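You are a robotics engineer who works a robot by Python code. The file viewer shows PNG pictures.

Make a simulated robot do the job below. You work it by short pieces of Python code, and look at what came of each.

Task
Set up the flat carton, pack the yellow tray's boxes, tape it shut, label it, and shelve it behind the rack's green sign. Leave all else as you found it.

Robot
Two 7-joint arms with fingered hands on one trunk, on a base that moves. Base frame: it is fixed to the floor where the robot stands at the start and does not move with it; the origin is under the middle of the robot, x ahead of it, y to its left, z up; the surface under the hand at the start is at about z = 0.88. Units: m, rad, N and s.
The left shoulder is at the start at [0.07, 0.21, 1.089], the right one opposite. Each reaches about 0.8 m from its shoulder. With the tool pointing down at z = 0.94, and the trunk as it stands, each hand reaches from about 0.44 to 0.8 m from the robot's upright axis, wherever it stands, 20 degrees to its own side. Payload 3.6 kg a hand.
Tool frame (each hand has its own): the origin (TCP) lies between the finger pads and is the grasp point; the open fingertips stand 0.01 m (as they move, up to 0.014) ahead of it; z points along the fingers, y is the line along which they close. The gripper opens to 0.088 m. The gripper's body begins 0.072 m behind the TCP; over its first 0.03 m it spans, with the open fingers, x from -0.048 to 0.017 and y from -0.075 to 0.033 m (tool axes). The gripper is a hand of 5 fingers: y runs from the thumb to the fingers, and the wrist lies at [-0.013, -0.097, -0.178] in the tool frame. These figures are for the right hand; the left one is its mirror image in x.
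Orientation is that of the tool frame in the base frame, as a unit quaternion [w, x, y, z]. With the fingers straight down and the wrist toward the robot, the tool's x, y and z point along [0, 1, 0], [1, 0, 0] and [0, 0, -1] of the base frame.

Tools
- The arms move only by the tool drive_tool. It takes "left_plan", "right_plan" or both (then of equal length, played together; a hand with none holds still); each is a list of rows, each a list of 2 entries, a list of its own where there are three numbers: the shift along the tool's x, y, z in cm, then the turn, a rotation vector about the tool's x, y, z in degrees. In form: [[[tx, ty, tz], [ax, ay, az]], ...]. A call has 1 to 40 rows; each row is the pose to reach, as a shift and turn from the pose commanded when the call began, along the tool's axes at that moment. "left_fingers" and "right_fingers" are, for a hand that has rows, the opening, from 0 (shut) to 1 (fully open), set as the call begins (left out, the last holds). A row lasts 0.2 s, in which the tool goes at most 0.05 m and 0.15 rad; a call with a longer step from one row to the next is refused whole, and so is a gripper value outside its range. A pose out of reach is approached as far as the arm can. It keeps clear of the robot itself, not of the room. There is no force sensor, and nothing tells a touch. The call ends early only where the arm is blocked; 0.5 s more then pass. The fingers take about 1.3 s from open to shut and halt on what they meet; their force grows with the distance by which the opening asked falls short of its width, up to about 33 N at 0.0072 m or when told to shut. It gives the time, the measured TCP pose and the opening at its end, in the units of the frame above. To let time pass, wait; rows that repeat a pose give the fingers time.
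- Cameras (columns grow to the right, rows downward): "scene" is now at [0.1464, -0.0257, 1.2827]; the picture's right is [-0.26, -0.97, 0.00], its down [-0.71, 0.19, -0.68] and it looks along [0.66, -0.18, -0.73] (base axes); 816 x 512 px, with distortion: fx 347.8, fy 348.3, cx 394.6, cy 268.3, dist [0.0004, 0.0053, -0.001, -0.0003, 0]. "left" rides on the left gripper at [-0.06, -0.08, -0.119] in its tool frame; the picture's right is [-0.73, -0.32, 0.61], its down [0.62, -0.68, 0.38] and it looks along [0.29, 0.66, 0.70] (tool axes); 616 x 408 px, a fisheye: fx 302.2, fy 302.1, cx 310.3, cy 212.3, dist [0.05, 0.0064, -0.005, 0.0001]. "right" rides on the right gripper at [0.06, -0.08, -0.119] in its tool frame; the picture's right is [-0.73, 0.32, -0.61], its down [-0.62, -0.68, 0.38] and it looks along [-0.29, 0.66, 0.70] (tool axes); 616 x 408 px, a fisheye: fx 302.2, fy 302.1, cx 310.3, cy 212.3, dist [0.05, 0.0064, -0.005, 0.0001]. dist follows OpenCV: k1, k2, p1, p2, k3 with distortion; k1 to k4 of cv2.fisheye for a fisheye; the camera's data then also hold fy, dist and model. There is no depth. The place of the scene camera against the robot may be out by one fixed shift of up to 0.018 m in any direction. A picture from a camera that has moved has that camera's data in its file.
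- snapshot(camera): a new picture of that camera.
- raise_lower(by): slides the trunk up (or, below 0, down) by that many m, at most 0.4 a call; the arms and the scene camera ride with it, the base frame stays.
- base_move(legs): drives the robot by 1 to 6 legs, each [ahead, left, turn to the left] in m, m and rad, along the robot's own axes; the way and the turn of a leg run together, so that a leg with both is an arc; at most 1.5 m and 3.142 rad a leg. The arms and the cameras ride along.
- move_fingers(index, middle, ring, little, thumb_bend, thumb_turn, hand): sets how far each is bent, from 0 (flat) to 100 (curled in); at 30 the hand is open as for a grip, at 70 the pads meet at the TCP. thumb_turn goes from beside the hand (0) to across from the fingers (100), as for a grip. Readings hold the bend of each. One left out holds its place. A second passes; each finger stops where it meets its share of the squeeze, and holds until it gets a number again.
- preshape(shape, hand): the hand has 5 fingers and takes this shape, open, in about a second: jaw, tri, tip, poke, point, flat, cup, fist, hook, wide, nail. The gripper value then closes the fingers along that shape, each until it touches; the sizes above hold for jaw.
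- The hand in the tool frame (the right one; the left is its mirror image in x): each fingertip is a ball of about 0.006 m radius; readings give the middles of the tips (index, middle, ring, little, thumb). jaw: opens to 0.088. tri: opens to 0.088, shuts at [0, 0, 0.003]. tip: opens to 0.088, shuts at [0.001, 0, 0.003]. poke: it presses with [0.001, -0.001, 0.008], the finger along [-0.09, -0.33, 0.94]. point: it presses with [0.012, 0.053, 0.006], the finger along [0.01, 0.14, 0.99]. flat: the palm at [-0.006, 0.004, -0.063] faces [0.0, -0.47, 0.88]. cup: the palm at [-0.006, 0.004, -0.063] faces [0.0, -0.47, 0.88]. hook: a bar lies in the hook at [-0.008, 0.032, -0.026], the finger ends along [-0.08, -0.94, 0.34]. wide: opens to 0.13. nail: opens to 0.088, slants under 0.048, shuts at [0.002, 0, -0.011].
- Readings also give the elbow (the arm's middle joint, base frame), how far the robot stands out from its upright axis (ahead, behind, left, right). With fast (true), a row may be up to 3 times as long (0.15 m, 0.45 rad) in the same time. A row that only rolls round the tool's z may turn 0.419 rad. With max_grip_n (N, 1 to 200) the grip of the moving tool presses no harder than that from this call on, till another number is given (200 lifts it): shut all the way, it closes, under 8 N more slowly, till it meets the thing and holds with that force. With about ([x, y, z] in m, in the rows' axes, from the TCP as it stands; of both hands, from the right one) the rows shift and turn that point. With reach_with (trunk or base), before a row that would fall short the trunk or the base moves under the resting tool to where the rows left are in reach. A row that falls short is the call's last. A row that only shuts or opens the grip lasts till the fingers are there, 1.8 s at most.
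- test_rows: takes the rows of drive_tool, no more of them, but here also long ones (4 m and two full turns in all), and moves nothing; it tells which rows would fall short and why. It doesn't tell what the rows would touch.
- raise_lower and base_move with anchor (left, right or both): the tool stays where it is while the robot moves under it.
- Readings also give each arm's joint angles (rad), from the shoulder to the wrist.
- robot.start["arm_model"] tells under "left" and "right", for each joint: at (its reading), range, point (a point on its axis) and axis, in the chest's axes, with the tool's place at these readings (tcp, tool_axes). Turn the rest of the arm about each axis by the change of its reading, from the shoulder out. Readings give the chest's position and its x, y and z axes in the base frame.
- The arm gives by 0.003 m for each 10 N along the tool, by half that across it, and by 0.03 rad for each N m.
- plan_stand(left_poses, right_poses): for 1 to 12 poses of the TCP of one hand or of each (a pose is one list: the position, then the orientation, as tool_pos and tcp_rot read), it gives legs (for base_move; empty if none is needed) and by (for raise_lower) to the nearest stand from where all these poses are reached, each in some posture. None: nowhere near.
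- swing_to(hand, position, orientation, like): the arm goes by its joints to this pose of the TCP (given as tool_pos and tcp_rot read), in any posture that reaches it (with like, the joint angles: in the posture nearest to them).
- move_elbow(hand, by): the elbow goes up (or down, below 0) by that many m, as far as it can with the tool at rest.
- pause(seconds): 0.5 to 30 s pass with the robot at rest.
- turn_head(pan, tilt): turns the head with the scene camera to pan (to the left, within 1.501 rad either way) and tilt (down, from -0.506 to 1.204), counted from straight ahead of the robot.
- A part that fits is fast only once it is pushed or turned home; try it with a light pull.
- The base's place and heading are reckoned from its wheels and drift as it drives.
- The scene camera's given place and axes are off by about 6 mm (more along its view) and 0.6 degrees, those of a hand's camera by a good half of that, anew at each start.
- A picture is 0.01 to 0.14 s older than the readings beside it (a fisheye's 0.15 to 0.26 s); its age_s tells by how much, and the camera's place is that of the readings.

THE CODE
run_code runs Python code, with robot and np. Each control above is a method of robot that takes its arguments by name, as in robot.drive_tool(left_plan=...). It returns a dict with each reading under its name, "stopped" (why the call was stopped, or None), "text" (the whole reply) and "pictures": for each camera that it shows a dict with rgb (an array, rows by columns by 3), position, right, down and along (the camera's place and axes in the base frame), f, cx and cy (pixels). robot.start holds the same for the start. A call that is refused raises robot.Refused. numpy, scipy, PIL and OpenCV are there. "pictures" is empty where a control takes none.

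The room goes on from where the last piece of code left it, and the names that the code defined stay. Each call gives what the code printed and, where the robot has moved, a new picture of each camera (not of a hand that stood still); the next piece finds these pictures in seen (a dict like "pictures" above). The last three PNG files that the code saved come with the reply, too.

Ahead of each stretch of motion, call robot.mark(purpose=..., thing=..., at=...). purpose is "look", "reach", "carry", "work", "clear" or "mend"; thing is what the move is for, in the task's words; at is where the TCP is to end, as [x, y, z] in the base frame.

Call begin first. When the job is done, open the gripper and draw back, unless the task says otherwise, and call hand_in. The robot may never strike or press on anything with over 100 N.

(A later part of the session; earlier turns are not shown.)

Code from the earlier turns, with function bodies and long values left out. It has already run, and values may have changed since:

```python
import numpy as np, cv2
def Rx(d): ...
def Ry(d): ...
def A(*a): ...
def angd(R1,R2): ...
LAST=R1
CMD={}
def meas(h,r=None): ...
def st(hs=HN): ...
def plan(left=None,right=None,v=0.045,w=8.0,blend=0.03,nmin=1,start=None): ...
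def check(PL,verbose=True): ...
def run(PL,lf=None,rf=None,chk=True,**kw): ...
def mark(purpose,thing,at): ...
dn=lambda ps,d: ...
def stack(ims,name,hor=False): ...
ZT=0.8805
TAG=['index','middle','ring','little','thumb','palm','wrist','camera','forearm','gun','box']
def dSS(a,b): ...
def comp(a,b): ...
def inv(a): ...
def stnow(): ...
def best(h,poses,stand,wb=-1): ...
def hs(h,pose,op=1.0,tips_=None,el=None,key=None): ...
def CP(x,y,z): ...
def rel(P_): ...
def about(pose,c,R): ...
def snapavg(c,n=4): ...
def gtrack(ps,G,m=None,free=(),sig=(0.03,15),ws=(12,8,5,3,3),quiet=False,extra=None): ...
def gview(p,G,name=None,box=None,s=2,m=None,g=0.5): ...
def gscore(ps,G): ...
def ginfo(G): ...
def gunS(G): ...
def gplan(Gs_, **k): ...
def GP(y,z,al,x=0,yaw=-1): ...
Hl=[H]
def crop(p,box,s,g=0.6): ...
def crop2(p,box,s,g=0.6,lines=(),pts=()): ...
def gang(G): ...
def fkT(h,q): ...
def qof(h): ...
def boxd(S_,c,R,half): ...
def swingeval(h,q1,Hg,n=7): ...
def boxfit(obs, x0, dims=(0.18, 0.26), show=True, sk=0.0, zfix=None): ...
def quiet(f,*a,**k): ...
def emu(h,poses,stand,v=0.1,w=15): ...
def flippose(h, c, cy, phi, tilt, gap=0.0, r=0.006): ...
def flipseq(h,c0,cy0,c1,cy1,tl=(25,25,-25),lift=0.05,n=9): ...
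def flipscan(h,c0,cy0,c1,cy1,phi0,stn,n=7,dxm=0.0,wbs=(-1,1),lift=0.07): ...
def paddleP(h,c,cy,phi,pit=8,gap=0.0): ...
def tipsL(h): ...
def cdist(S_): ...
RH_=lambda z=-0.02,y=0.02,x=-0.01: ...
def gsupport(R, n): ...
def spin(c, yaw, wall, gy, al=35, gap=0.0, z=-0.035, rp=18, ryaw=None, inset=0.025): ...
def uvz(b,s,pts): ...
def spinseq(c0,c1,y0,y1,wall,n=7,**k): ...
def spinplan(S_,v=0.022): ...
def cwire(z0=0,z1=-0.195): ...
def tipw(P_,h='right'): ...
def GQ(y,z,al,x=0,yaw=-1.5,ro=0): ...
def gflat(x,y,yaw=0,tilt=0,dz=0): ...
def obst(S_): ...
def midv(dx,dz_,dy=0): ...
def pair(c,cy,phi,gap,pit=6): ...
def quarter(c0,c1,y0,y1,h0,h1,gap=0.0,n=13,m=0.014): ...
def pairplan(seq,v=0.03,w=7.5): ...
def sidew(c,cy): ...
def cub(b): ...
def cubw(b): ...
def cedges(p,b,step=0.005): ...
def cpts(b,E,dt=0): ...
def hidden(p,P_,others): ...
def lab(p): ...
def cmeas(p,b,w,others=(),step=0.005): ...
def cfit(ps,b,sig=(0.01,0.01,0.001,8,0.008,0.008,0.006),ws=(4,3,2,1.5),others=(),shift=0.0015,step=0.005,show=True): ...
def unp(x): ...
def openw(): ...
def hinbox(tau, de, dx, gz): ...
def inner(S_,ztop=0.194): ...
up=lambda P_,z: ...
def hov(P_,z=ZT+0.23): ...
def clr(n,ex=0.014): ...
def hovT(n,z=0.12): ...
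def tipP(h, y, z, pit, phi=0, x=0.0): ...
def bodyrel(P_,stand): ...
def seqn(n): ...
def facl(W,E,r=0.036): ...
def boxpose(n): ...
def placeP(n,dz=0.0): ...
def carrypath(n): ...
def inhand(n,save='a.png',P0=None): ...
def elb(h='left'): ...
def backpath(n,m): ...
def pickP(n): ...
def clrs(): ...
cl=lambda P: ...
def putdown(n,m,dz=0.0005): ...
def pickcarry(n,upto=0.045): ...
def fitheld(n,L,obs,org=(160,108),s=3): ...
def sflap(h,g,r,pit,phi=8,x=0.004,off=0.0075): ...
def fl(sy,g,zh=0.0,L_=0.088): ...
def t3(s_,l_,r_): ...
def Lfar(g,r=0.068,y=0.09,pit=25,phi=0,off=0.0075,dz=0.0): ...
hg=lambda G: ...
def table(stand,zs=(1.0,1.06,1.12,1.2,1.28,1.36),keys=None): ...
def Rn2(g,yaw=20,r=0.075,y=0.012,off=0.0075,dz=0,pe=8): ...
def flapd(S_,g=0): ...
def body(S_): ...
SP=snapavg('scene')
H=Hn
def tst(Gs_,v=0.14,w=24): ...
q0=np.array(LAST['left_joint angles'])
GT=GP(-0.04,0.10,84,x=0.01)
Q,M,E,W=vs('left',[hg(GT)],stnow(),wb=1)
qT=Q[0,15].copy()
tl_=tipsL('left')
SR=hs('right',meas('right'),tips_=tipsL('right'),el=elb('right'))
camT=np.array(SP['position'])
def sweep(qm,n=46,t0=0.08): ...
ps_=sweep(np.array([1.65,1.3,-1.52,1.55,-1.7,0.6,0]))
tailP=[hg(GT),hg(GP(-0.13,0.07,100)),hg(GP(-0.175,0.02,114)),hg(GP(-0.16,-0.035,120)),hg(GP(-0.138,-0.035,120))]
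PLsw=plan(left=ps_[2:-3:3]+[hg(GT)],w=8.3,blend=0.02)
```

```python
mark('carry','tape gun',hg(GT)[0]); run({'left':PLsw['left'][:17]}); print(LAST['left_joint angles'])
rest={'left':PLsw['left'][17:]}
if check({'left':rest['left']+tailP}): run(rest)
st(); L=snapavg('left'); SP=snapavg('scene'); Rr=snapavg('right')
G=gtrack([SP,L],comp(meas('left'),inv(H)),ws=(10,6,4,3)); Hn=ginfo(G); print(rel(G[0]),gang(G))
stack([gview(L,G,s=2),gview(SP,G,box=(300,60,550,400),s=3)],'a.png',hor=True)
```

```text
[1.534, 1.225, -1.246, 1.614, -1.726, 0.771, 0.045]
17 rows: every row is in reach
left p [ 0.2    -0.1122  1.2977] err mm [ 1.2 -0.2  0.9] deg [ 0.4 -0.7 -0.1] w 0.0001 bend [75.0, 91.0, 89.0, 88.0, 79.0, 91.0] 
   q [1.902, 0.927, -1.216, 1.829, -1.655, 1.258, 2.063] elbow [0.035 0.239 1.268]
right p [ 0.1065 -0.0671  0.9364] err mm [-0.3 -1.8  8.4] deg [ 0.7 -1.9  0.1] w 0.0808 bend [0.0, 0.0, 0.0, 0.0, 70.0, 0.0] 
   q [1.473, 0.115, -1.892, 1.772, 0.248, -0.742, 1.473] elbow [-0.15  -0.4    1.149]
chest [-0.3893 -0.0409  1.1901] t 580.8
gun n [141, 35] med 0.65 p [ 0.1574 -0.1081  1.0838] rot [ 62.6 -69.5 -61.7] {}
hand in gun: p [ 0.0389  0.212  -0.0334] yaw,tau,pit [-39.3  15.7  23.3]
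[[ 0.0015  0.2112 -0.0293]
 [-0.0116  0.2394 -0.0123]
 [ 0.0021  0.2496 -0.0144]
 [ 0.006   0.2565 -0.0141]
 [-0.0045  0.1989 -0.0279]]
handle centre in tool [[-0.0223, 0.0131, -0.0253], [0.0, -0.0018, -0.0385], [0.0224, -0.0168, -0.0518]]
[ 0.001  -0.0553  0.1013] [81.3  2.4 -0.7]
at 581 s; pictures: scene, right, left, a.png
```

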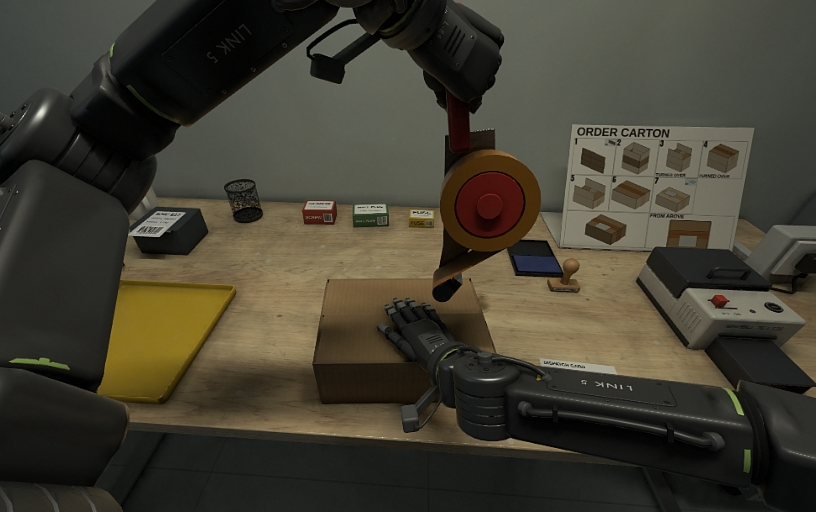

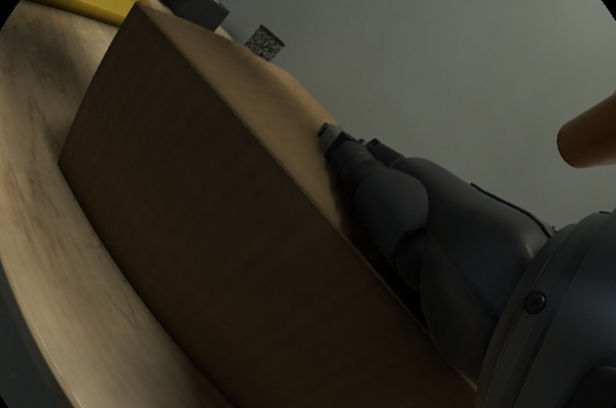

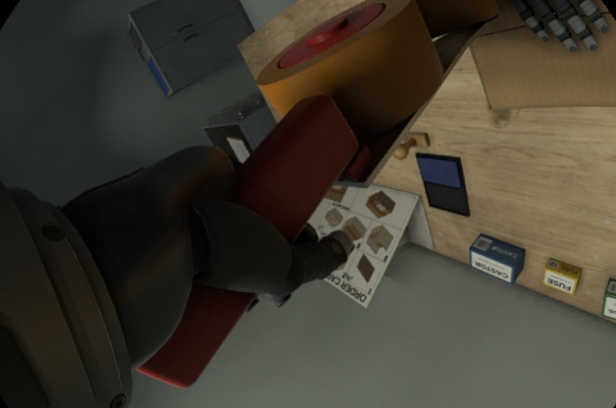

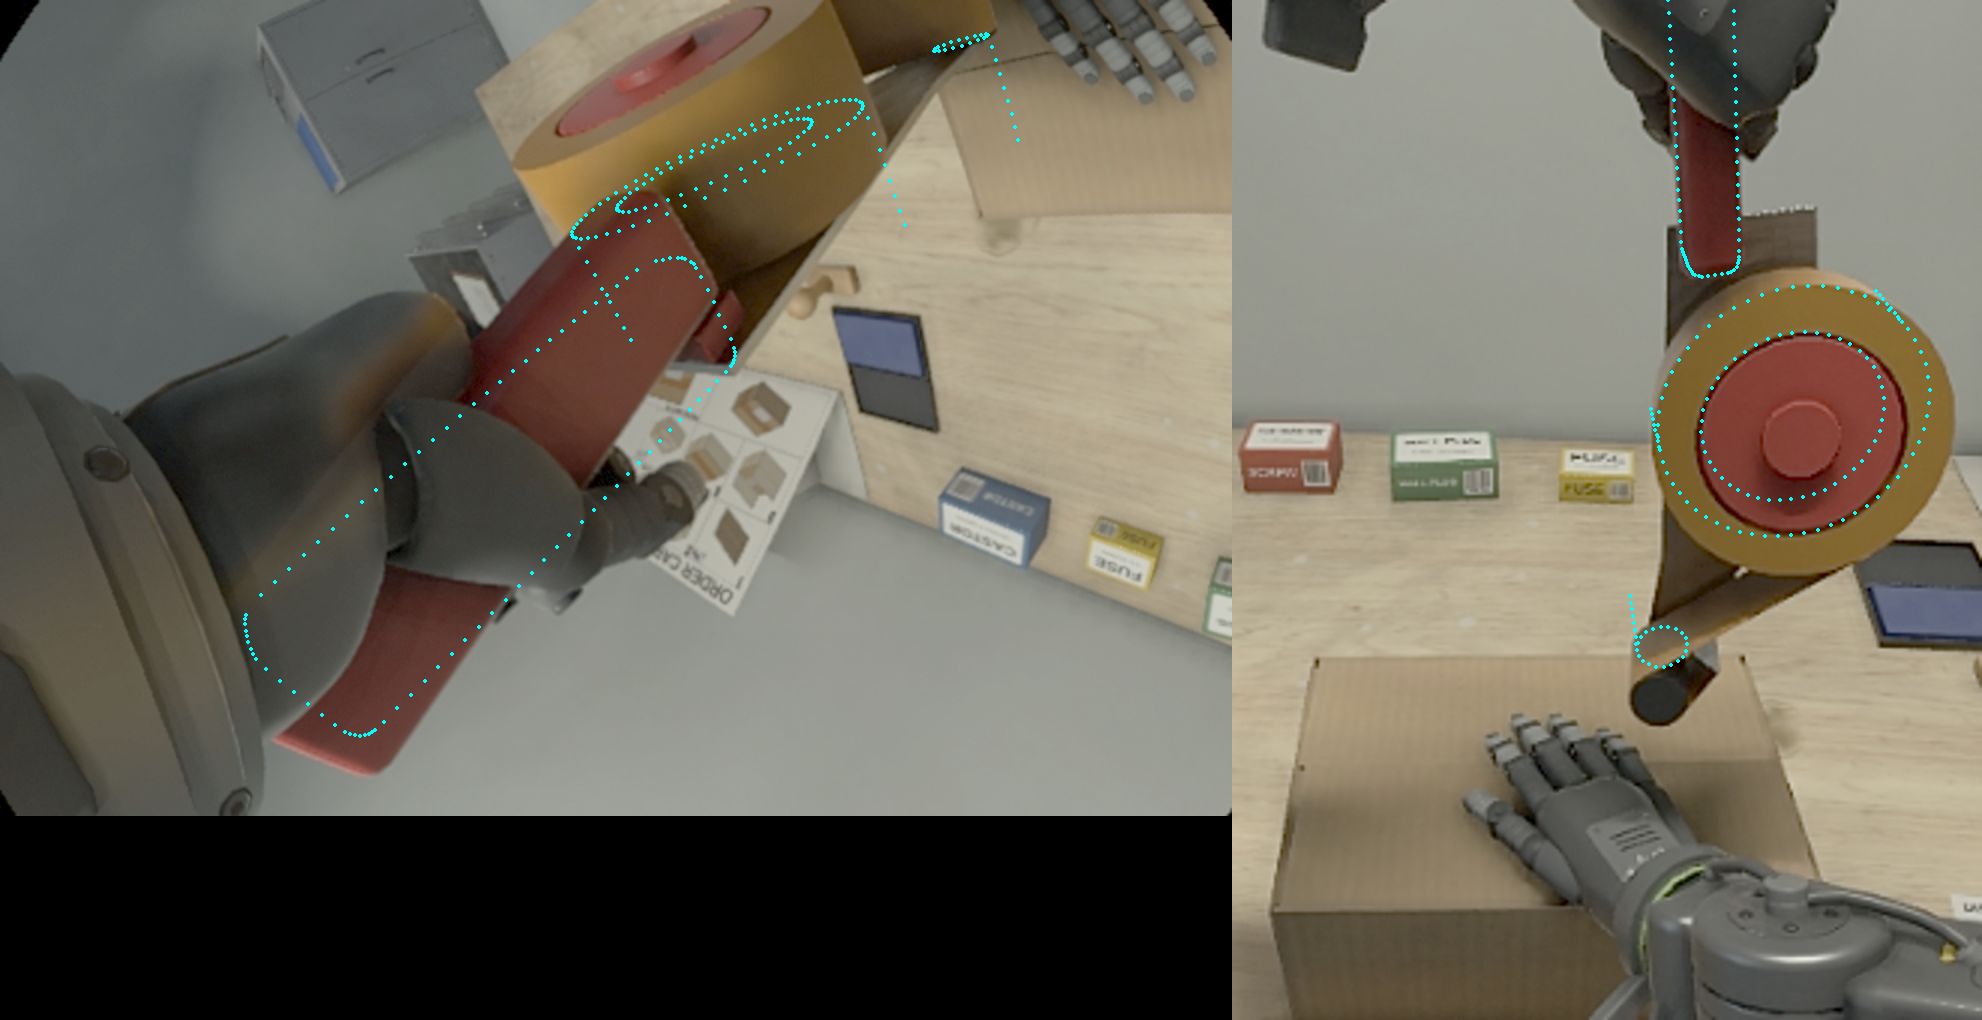

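```python
Gm=comp(meas('left'),inv(H)); o=[]
for sw in (8,13,18):
  for d in (0,-0.008):
    G0=dn(about(Gm,Gm[0]+Gm[1]@A(0.032,0.22,0),Ry(sw)@Rx(-2)),A(0,0,d))
    try:
        Gi=gtrack([SP,L],G0,ws=(16,10,6,4,3),quiet=True); o.append((gscore([SP,L],Gi),Gi))
    except Exception as e: print(e)
o.sort(key=lambda x:-x[0]); print([round(x[0]) for x in o]); G=gtrack([SP,L],o[0][1],ws=(4,3)); Hn=ginfo(G); print(rel(G[0]),gang(G))
stack([gview(L,G,s=2),gview(SP,G,box=(300,60,550,400),s=3)],'a.png',hor=True)
```

```text
[163, 146, 143, 110, 105, 103]
gun n [186, 104] med 0.62 p [ 0.1018 -0.1073  1.092 ] rot [ 50.2 -64.6 -70.7] {}
hand in gun: p [ 0.0371  0.2206 -0.0438] yaw,tau,pit [-37.    8.5  11.1]
[[ 0.0001  0.2189 -0.0396]
 [-0.0111  0.2425 -0.0156]
 [ 0.0025  0.2529 -0.0165]
 [ 0.0065  0.2596 -0.015 ]
 [-0.006   0.2065 -0.0404]]
handle centre in tool [[-0.0259, 0.0158, -0.0381], [-0.0022, -0.0012, -0.0451], [0.0215, -0.0183, -0.052]]
[-0.0544 -0.0511  0.1095] [79.9 14.5 -7.7]
at 581 s; pictures: a.png
```

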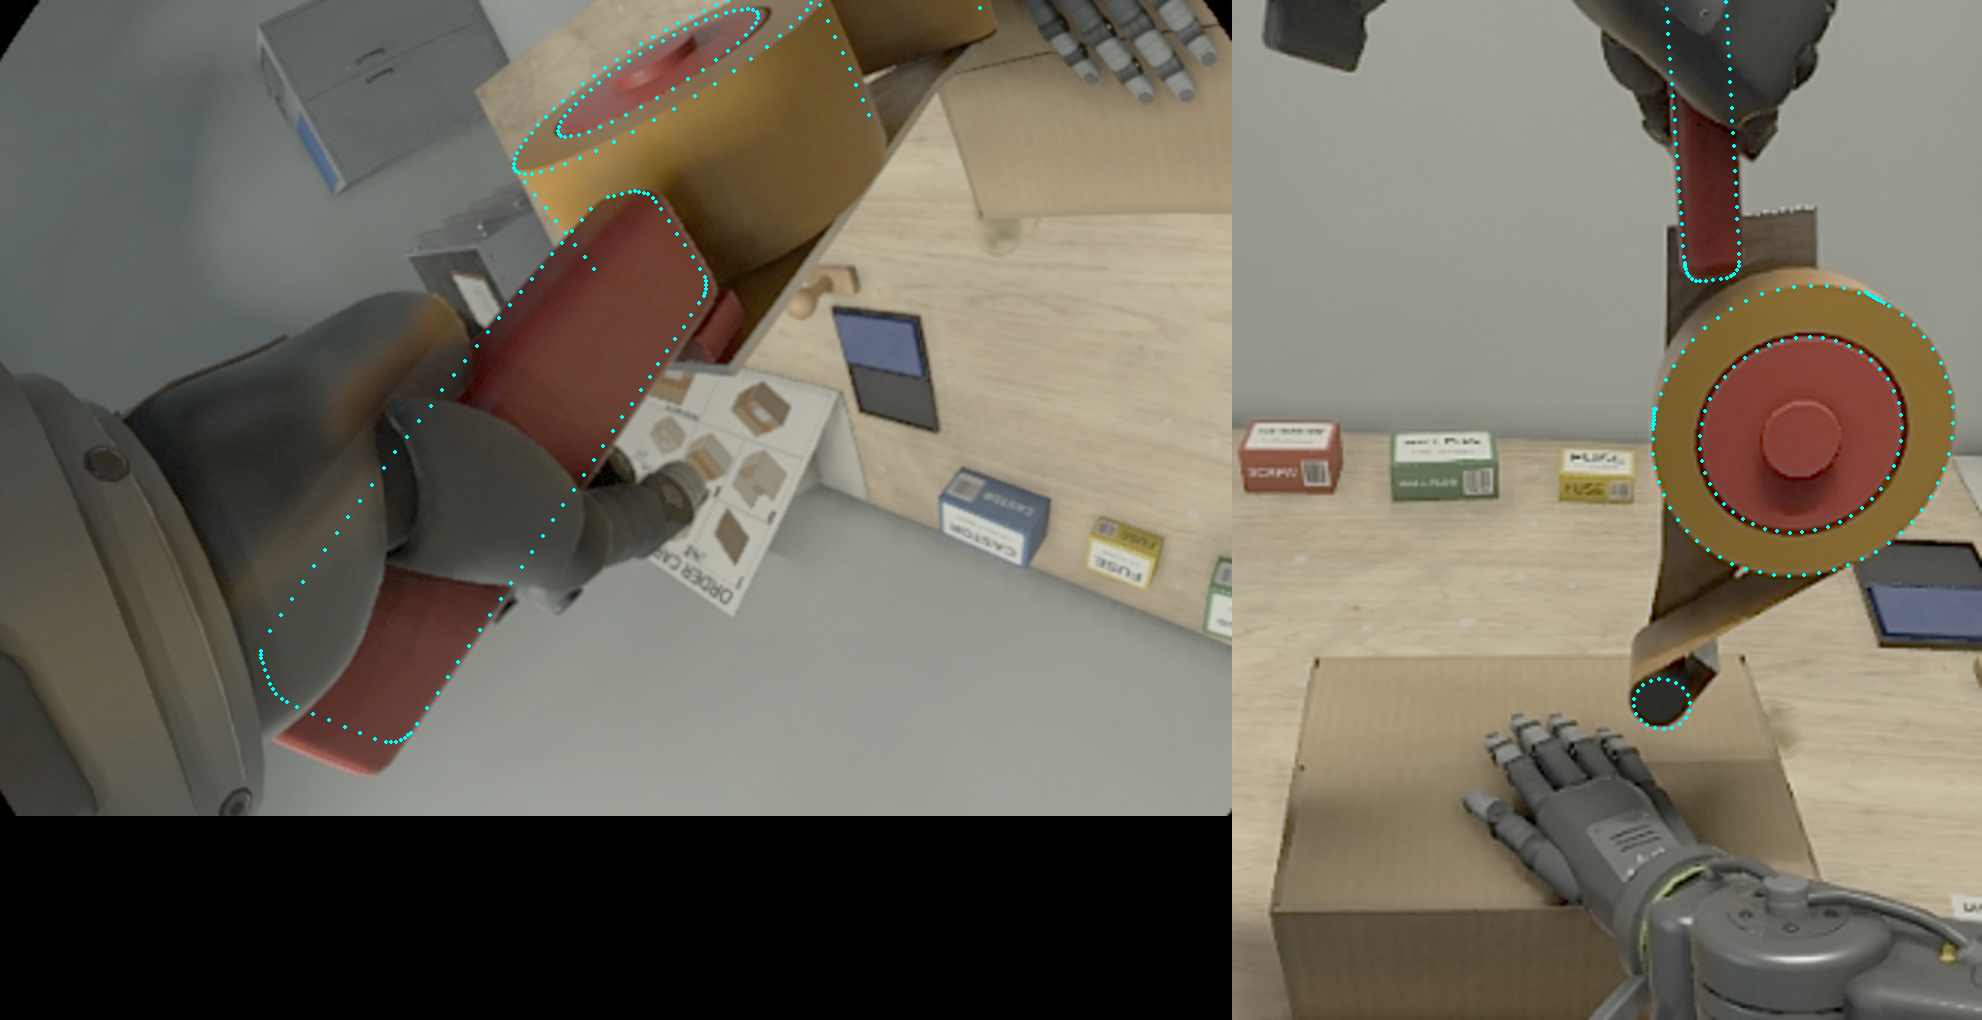

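```python
H=Hn; Hl[0]=Hn; s_=stnow(); tl_=tipsL('left')
print('wrist in gun',H[0]+H[1]@A(0.013,-0.097,-0.178),'cam',H[0]+H[1]@A(-0.06,-0.08,-0.119))
for nm,Gs in [('R%d'%a,[GP(-0.1425,-0.03,a)]) for a in (110,120,125,130)]+[('top%d'%a,[GP(-0.125,0.008,a)]) for a in(68,84,95,110)]+[('mid%d'%a,[GP(0.0,0.008,a)]) for a in(60,76,90)]+[('end%d'%a,[GP(0.125,0.008,a)]) for a in(55,68,80)]+[('leg%d'%a,[GP(0.1425,-0.035,a)]) for a in(6,12,20,30)]:
    P_=hg(Gs[0]); r1=best('left',[P_],s_,wb=1); S_=hs('left',P_,tips_=tl_)
    print(nm,r1[1].round(2),r1[0][0].round(2),'wrist',r1[3][0].round(2),'low',round(float((S_[:,2]-S_[:,3]).min()-ZT),3),TAG[int(S_[(S_[:,2]-S_[:,3]).argmin(),4])])
check(gplan([GP(-0.13,0.07,100),GP(-0.175,0.02,114),GP(-0.16,-0.03,122),GP(-0.136,-0.03,122),GP(-0.136,0,118),GP(-0.12,0.006,100),GP(-0.06,0.006,86),GP(0.125,0.006,70)],v=0.08,w=12))
stack([gview(Rr,G,s=2)],'a.png')
```

```text
wrist in gun [-0.0446  0.3272  0.1086] cam [-0.0706  0.2463  0.0653]
R110 [0.38] [ 2.18  0.08 -2.19  1.4  -1.72  0.95  2.29] wrist [ 0.06 -0.27  1.27] low 0.241 index
R120 [0.32] [ 2.06 -0.09 -2.16  1.12 -1.62  1.08  2.05] wrist [ 0.06 -0.32  1.26] low 0.218 index
R125 [0.22] [ 1.98 -0.18 -2.16  0.95 -1.6   1.15  1.93] wrist [ 0.06 -0.35  1.25] low 0.204 index
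R130 [0.14] [ 1.85 -0.26 -2.05  0.73 -1.71  1.27  1.79] wrist [ 0.06 -0.38  1.23] low 0.19 index
top68 [0.32] [ 1.39  0.99 -1.05  2.19 -2.43  1.09  2.46] wrist [ 0.05 -0.02  1.28] low 0.29 camera
top84 [0.39] [ 2.19  0.7  -1.93  1.96 -2.16  0.94  2.62] wrist [ 0.05 -0.1   1.31] low 0.312 thumb
top95 [0.45] [ 2.24  0.47 -2.02  1.76 -1.96  0.96  2.47] wrist [ 0.05 -0.17  1.32] low 0.304 index
top110 [0.37] [ 2.2   0.17 -2.08  1.44 -1.72  1.05  2.21] wrist [ 0.06 -0.25  1.31] low 0.279 index
mid60 [0.15] [ 0.34  0.83  0.32  2.37 -2.11  1.22  1.84] wrist [0.04 0.14 1.25] low 0.264 camera
mid76 [0.22] [ 1.14  1.22 -0.67  2.29 -2.14  1.14  2.16] wrist [0.04 0.06 1.3 ] low 0.31 thumb
mid90 [0.36] [ 2.19  1.03 -1.85  2.16 -2.04  1.06  2.32] wrist [ 0.04 -0.01  1.32] low 0.309 index
end55 [0.29] [-0.26  0.87  1.02  2.22 -1.53  1.04  1.44] wrist [0.03 0.29 1.23] low 0.247 camera
end68 [0.23] [-0.21  1.1   0.89  2.29 -1.7   1.08  1.63] wrist [0.03 0.23 1.28] low 0.29 camera
end80 [0.21] [ 0.12  1.31  0.49  2.31 -1.83  1.17  1.78] wrist [0.03 0.17 1.3 ] low 0.311 thumb
leg6 [0.42] [-0.65  0.65  0.75  1.56  0.02  1.    0.15] wrist [0.02 0.41 0.94] low -0.008 camera
leg12 [0.48] [-0.67  0.64  0.83  1.65 -0.12  0.92  0.23] wrist [0.02 0.41 0.97] low 0.019 camera
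leg20 [0.51] [-0.55  0.57  0.97  1.77 -0.54  0.9   0.53] wrist [0.02 0.41 1.02] low 0.056 camera
leg30 [0.54] [-0.53  0.59  1.04  1.91 -0.82  0.87  0.74] wrist [0.02 0.39 1.07] low 0.101 camera
20 rows: every row is in reach
at 581 s; pictures: scene, a.png
```

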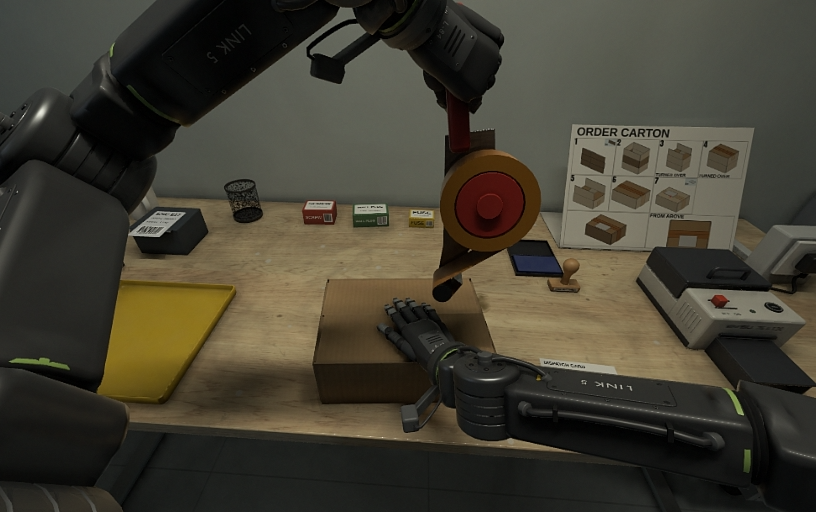

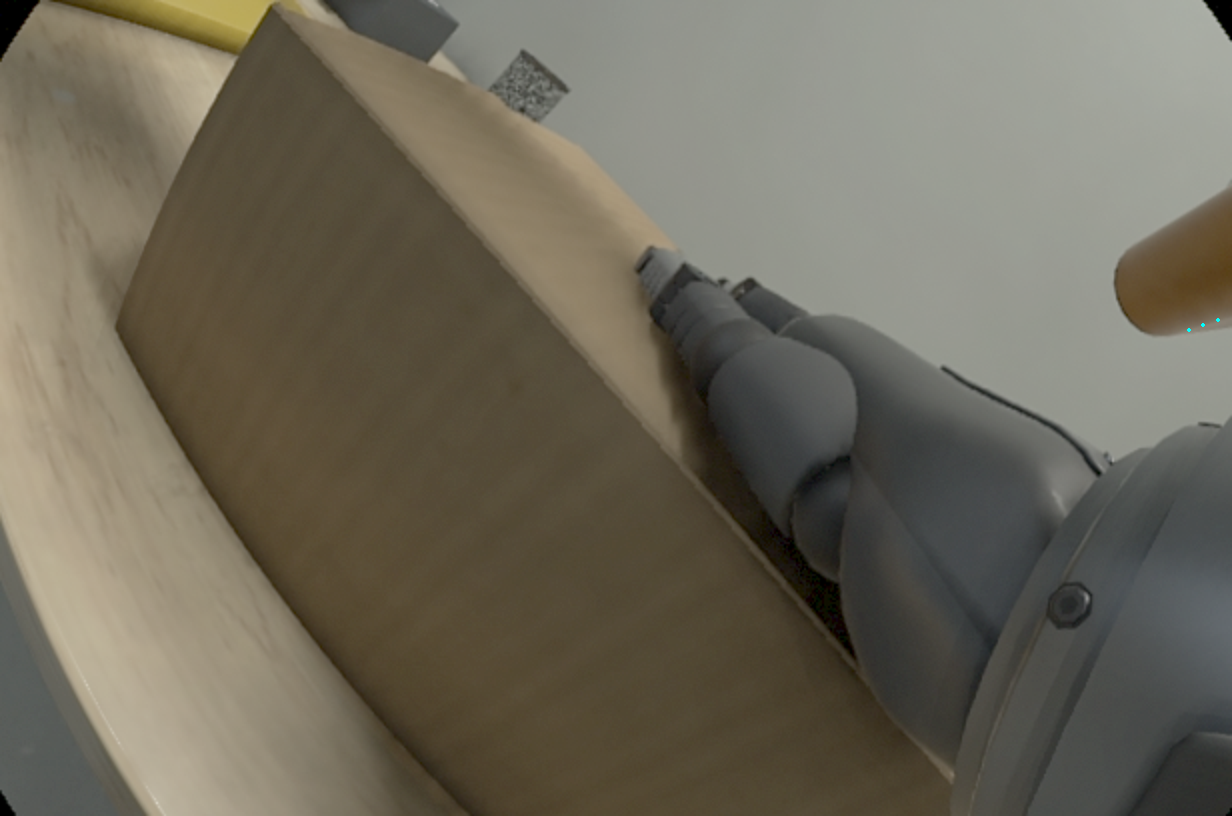

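```python
YW=1.5
PL=gplan([GP(-0.13,0.075,102,yaw=YW),GP(-0.175,0.025,118,yaw=YW),GP(-0.165,-0.03,126,yaw=YW)],v=0.04)
mark('reach','right end wall',PL['left'][-1][0]); run(PL); st()
def gsee(box=(380,130,660,420),s=3,save='a.png',lcrop=True):
    global L,SP,G
    L=snapavg('left'); SP=snapavg('scene'); Gm=comp(meas('left'),inv(H)); G=gtrack([SP,L],comp(meas('left'),inv(Hl[0])),ws=(10,6,4,3),quiet=True); Hl[0]=comp(inv(G),meas('left')); Gc=comp(CMD['left'],inv(H))
    print('cmd',rel(Gc[0]),gang(Gc),'arm',rel(Gm[0]),gang(Gm),'seen',rel(G[0]),gang(G),'score',round(gscore([SP,L],G)))
    ims=[gview(SP,G,box=box,s=s)]
    if lcrop: ims=[crop2(L,(260,0,616,260),3,0.5,cwire(0,-0.102))]+ims
    stack(ims,save,hor=True)
gsee(); stack([crop2(SP,(290,250,560,420),5,0.6,cwire(0,-0.102)+[[CP(0,-0.13,0),CP(0,0.13,0)]])],'b.png')
```

```text
left p [ 0.2215 -0.3776  1.1113] err mm [ 0.9 -4.6  2.1] deg [-0.3 -0.2  0.1] w 0.0001 bend [75.0, 91.0, 89.0, 88.0, 81.0, 91.0] 
   q [1.787, -0.291, -1.876, 0.604, -1.864, 1.302, 1.77] elbow [-0.034 -0.108  1.246]
right p [ 0.1063 -0.0675  0.9365] err mm [-0.5 -2.3  8.5] deg [ 0.6 -1.8  0.1] w 0.0808 bend [0.0, 0.0, 0.0, 0.0, 70.0, 0.0] 
   q [1.477, 0.112, -1.894, 1.772, 0.253, -0.744, 1.47] elbow [-0.149 -0.403  1.154]
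chest [-0.3896 -0.0428  1.1904] t 583.8
cmd [-0.    -0.165 -0.03 ] [126.    0.    1.5] arm [ 0.0007 -0.1706 -0.0288] [125.7  -0.1   1.6] seen [ 0.0017 -0.1685 -0.0266] [124.9  -0.1   0.5] score 97
at 584 s; pictures: scene, left, a.png, b.png
```

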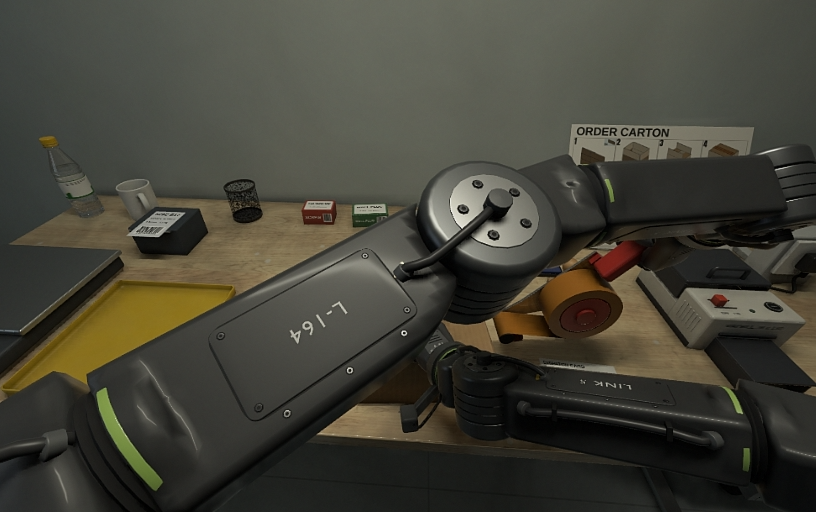

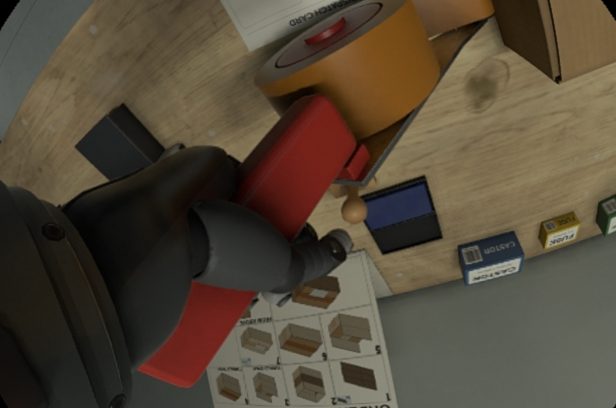

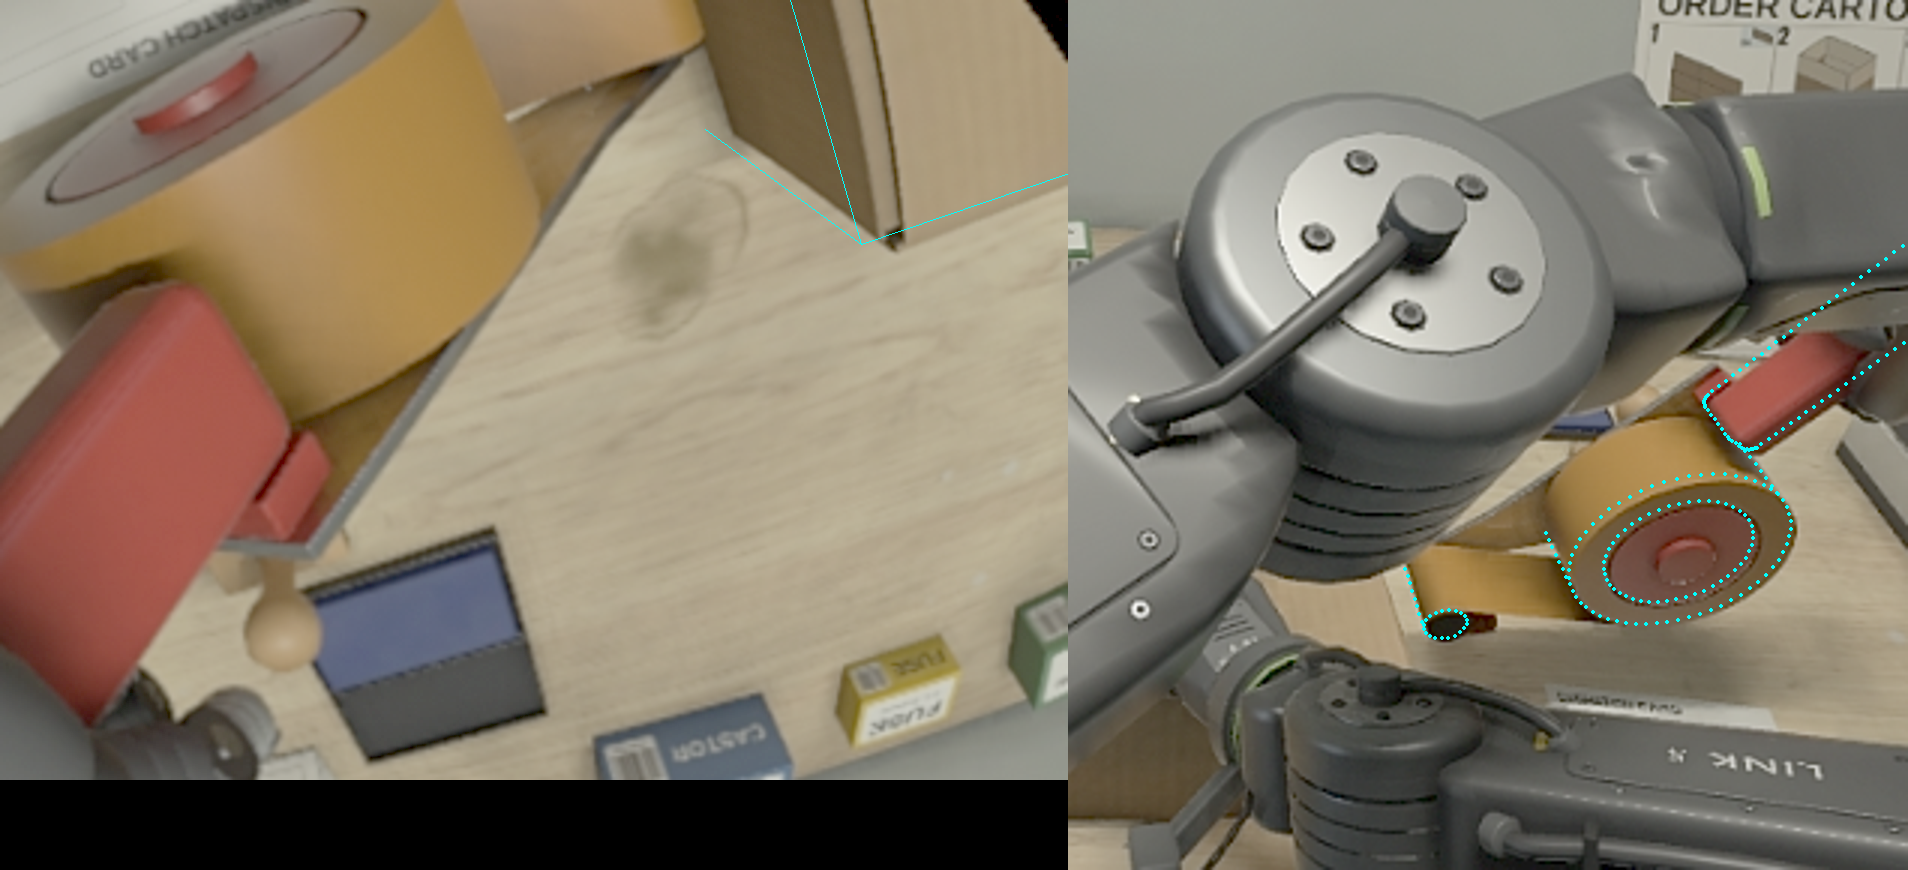

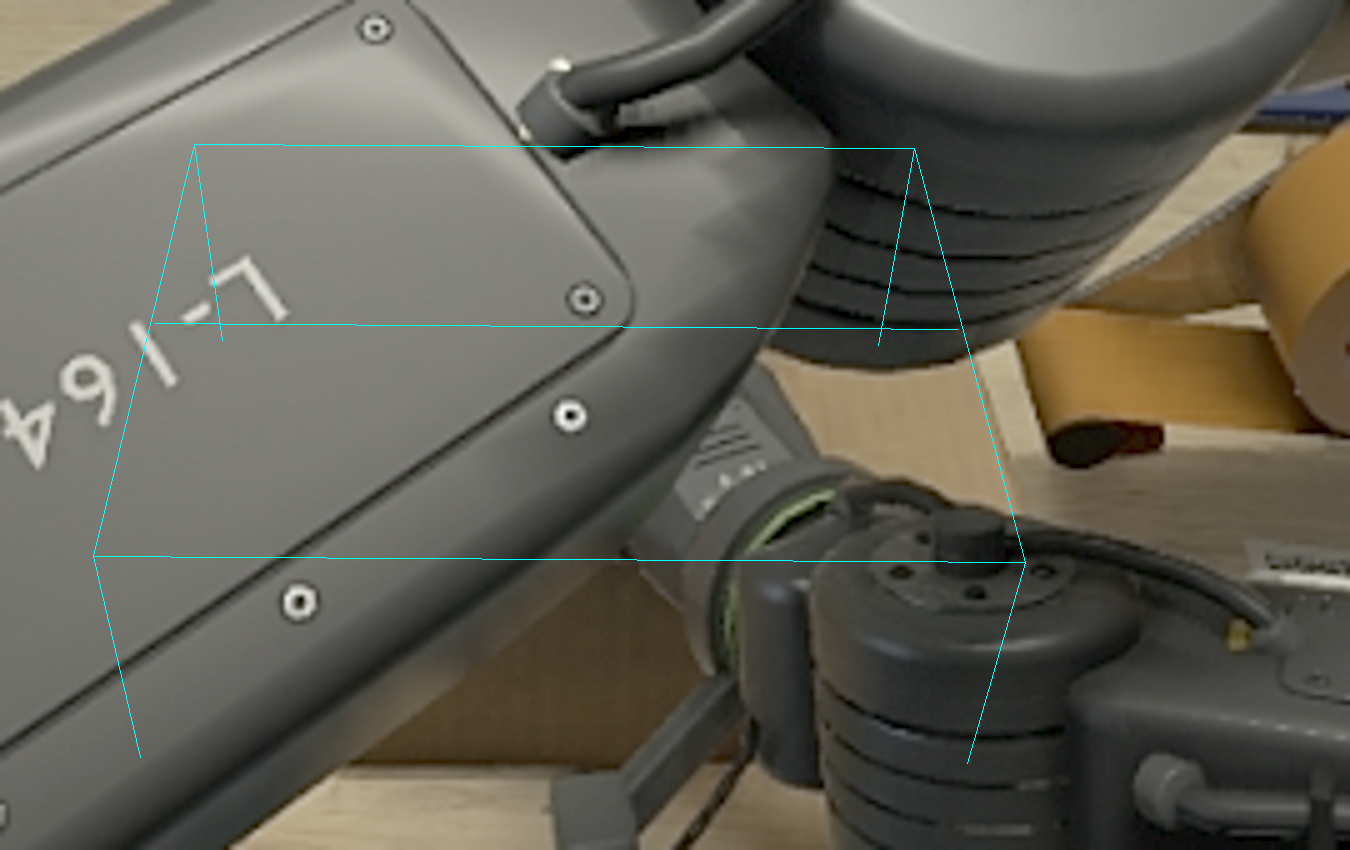

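```python
PL=gplan([GP(-0.145,-0.04,126,yaw=YW),GP(-0.128,-0.04,126,yaw=YW)],v=0.007,blend=0.0)
mark('work','tape on the carton',PL['left'][-1][0]); run(PL); st(); gsee(box=(440,260,640,380),s=5)
```

```text
left p [ 0.2192 -0.3405  1.1005] err mm [ 0.8 -4.5  1.3] deg [-1.2 -0.   0.2] w 0.0015 bend [75.0, 92.0, 89.0, 89.0, 83.0, 89.0] 
   q [1.789, -0.072, -1.813, 0.991, -1.988, 1.361, 1.951] elbow [ 0.009 -0.057  1.253]
right p [ 0.1061 -0.0677  0.9369] err mm [-0.7 -2.5  8.9] deg [ 0.6 -1.8  0.4] w 0.0003 bend [0.0, 0.0, 0.0, 0.0, 70.0, 0.0] 
   q [1.47, 0.112, -1.895, 1.768, 0.246, -0.742, 1.47] elbow [-0.149 -0.403  1.154]
chest [-0.3886 -0.044   1.1942] t 585.9
cmd [-0.    -0.128 -0.04 ] [126.   -0.    1.5] arm [-0.0003 -0.1361 -0.042 ] [124.8   0.1   1.7] seen [ 0.0018 -0.1444 -0.0478] [120.5  -1.6   1.2] score 111
at 586 s; pictures: scene, right, left
```

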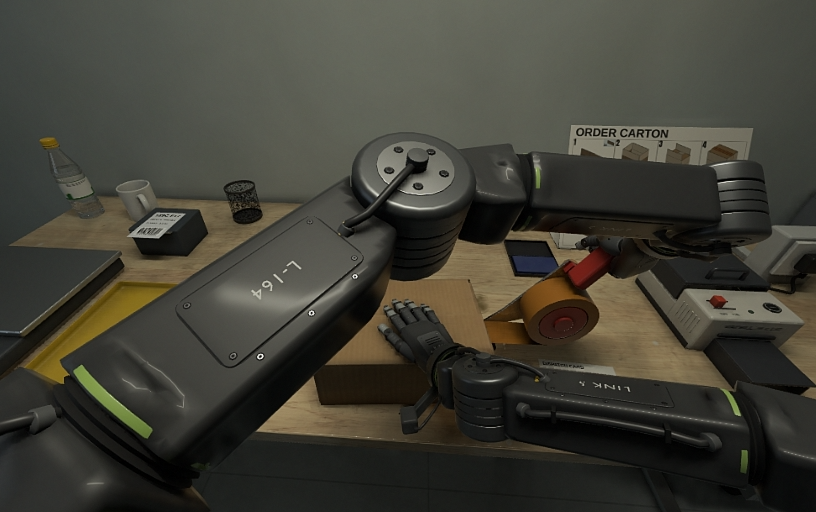

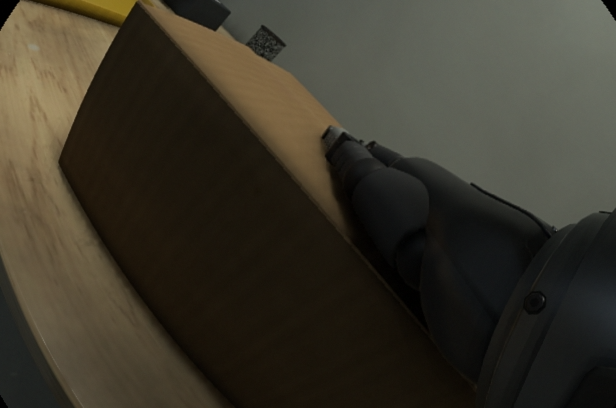

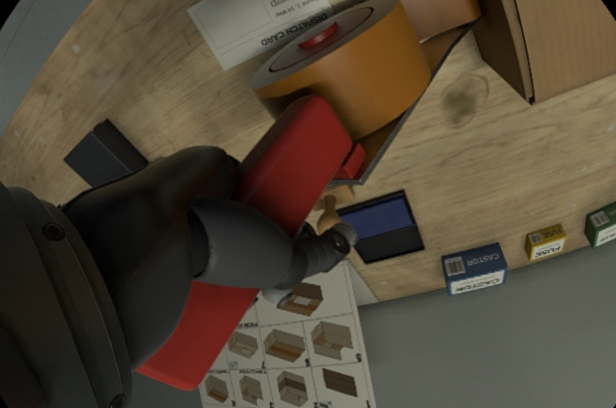

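```python
SPa=snapavg('scene',4); La=snapavg('left',4)
stack([crop(SPa,(460,290,570,370),9,0.55),crop(La,(400,0,560,120),6,0.5)],'a.png',hor=True)
```

```text
at 586 s; pictures: a.png
```

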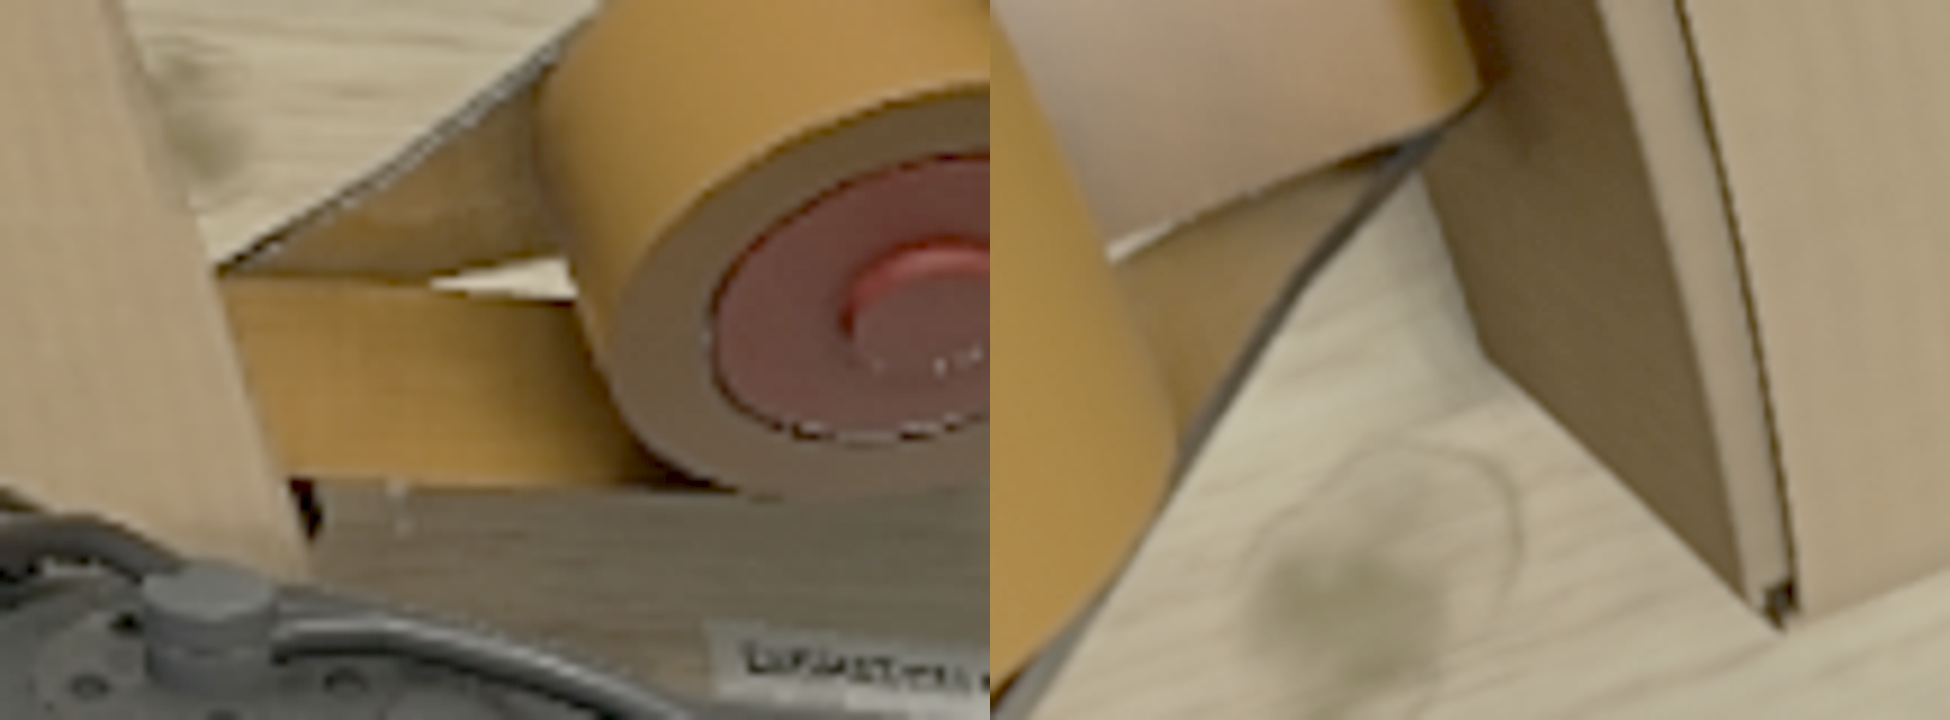

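```python
run(gplan([GP(-0.126,-0.02,126,yaw=YW),GP(-0.126,0.002,126,yaw=YW)],v=0.007,blend=0.0)); st(); gsee(box=(440,250,620,370),s=5)
SPa=snapavg('scene',4); La=snapavg('left',4)
stack([crop(SPa,(450,280,560,360),9,0.55),crop(La,(400,0,560,120),6,0.5)],'b.png',hor=True)
```

```text
left p [ 0.2204 -0.3381  1.1417] err mm [ 2.2 -4.1  0.5] deg [-1.5 -0.1  0.5] w 0.0 bend [75.0, 92.0, 89.0, 89.0, 76.0, 89.0] 
   q [1.852, -0.066, -1.772, 0.974, -1.95, 1.403, 1.897] elbow [ 0.007 -0.055  1.271]
right p [ 0.1062 -0.0679  0.9372] err mm [-0.5 -2.7  9.2] deg [ 0.8 -2.   0.2] w 0.0003 bend [0.0, 0.0, 0.0, 0.0, 71.0, 0.0] 
   q [1.47, 0.112, -1.895, 1.768, 0.244, -0.744, 1.471] elbow [-0.149 -0.403  1.154]
chest [-0.3886 -0.0442  1.1942] t 588.1
cmd [-0.    -0.126  0.002] [126.   -0.    1.5] arm [ 0.0007 -0.1347 -0.0016] [124.5   0.    2. ] seen [ 0.0026 -0.1449 -0.0087] [120.1  -0.1  -0.2] score 111
at 588 s; pictures: scene, left, a.png, b.png
```

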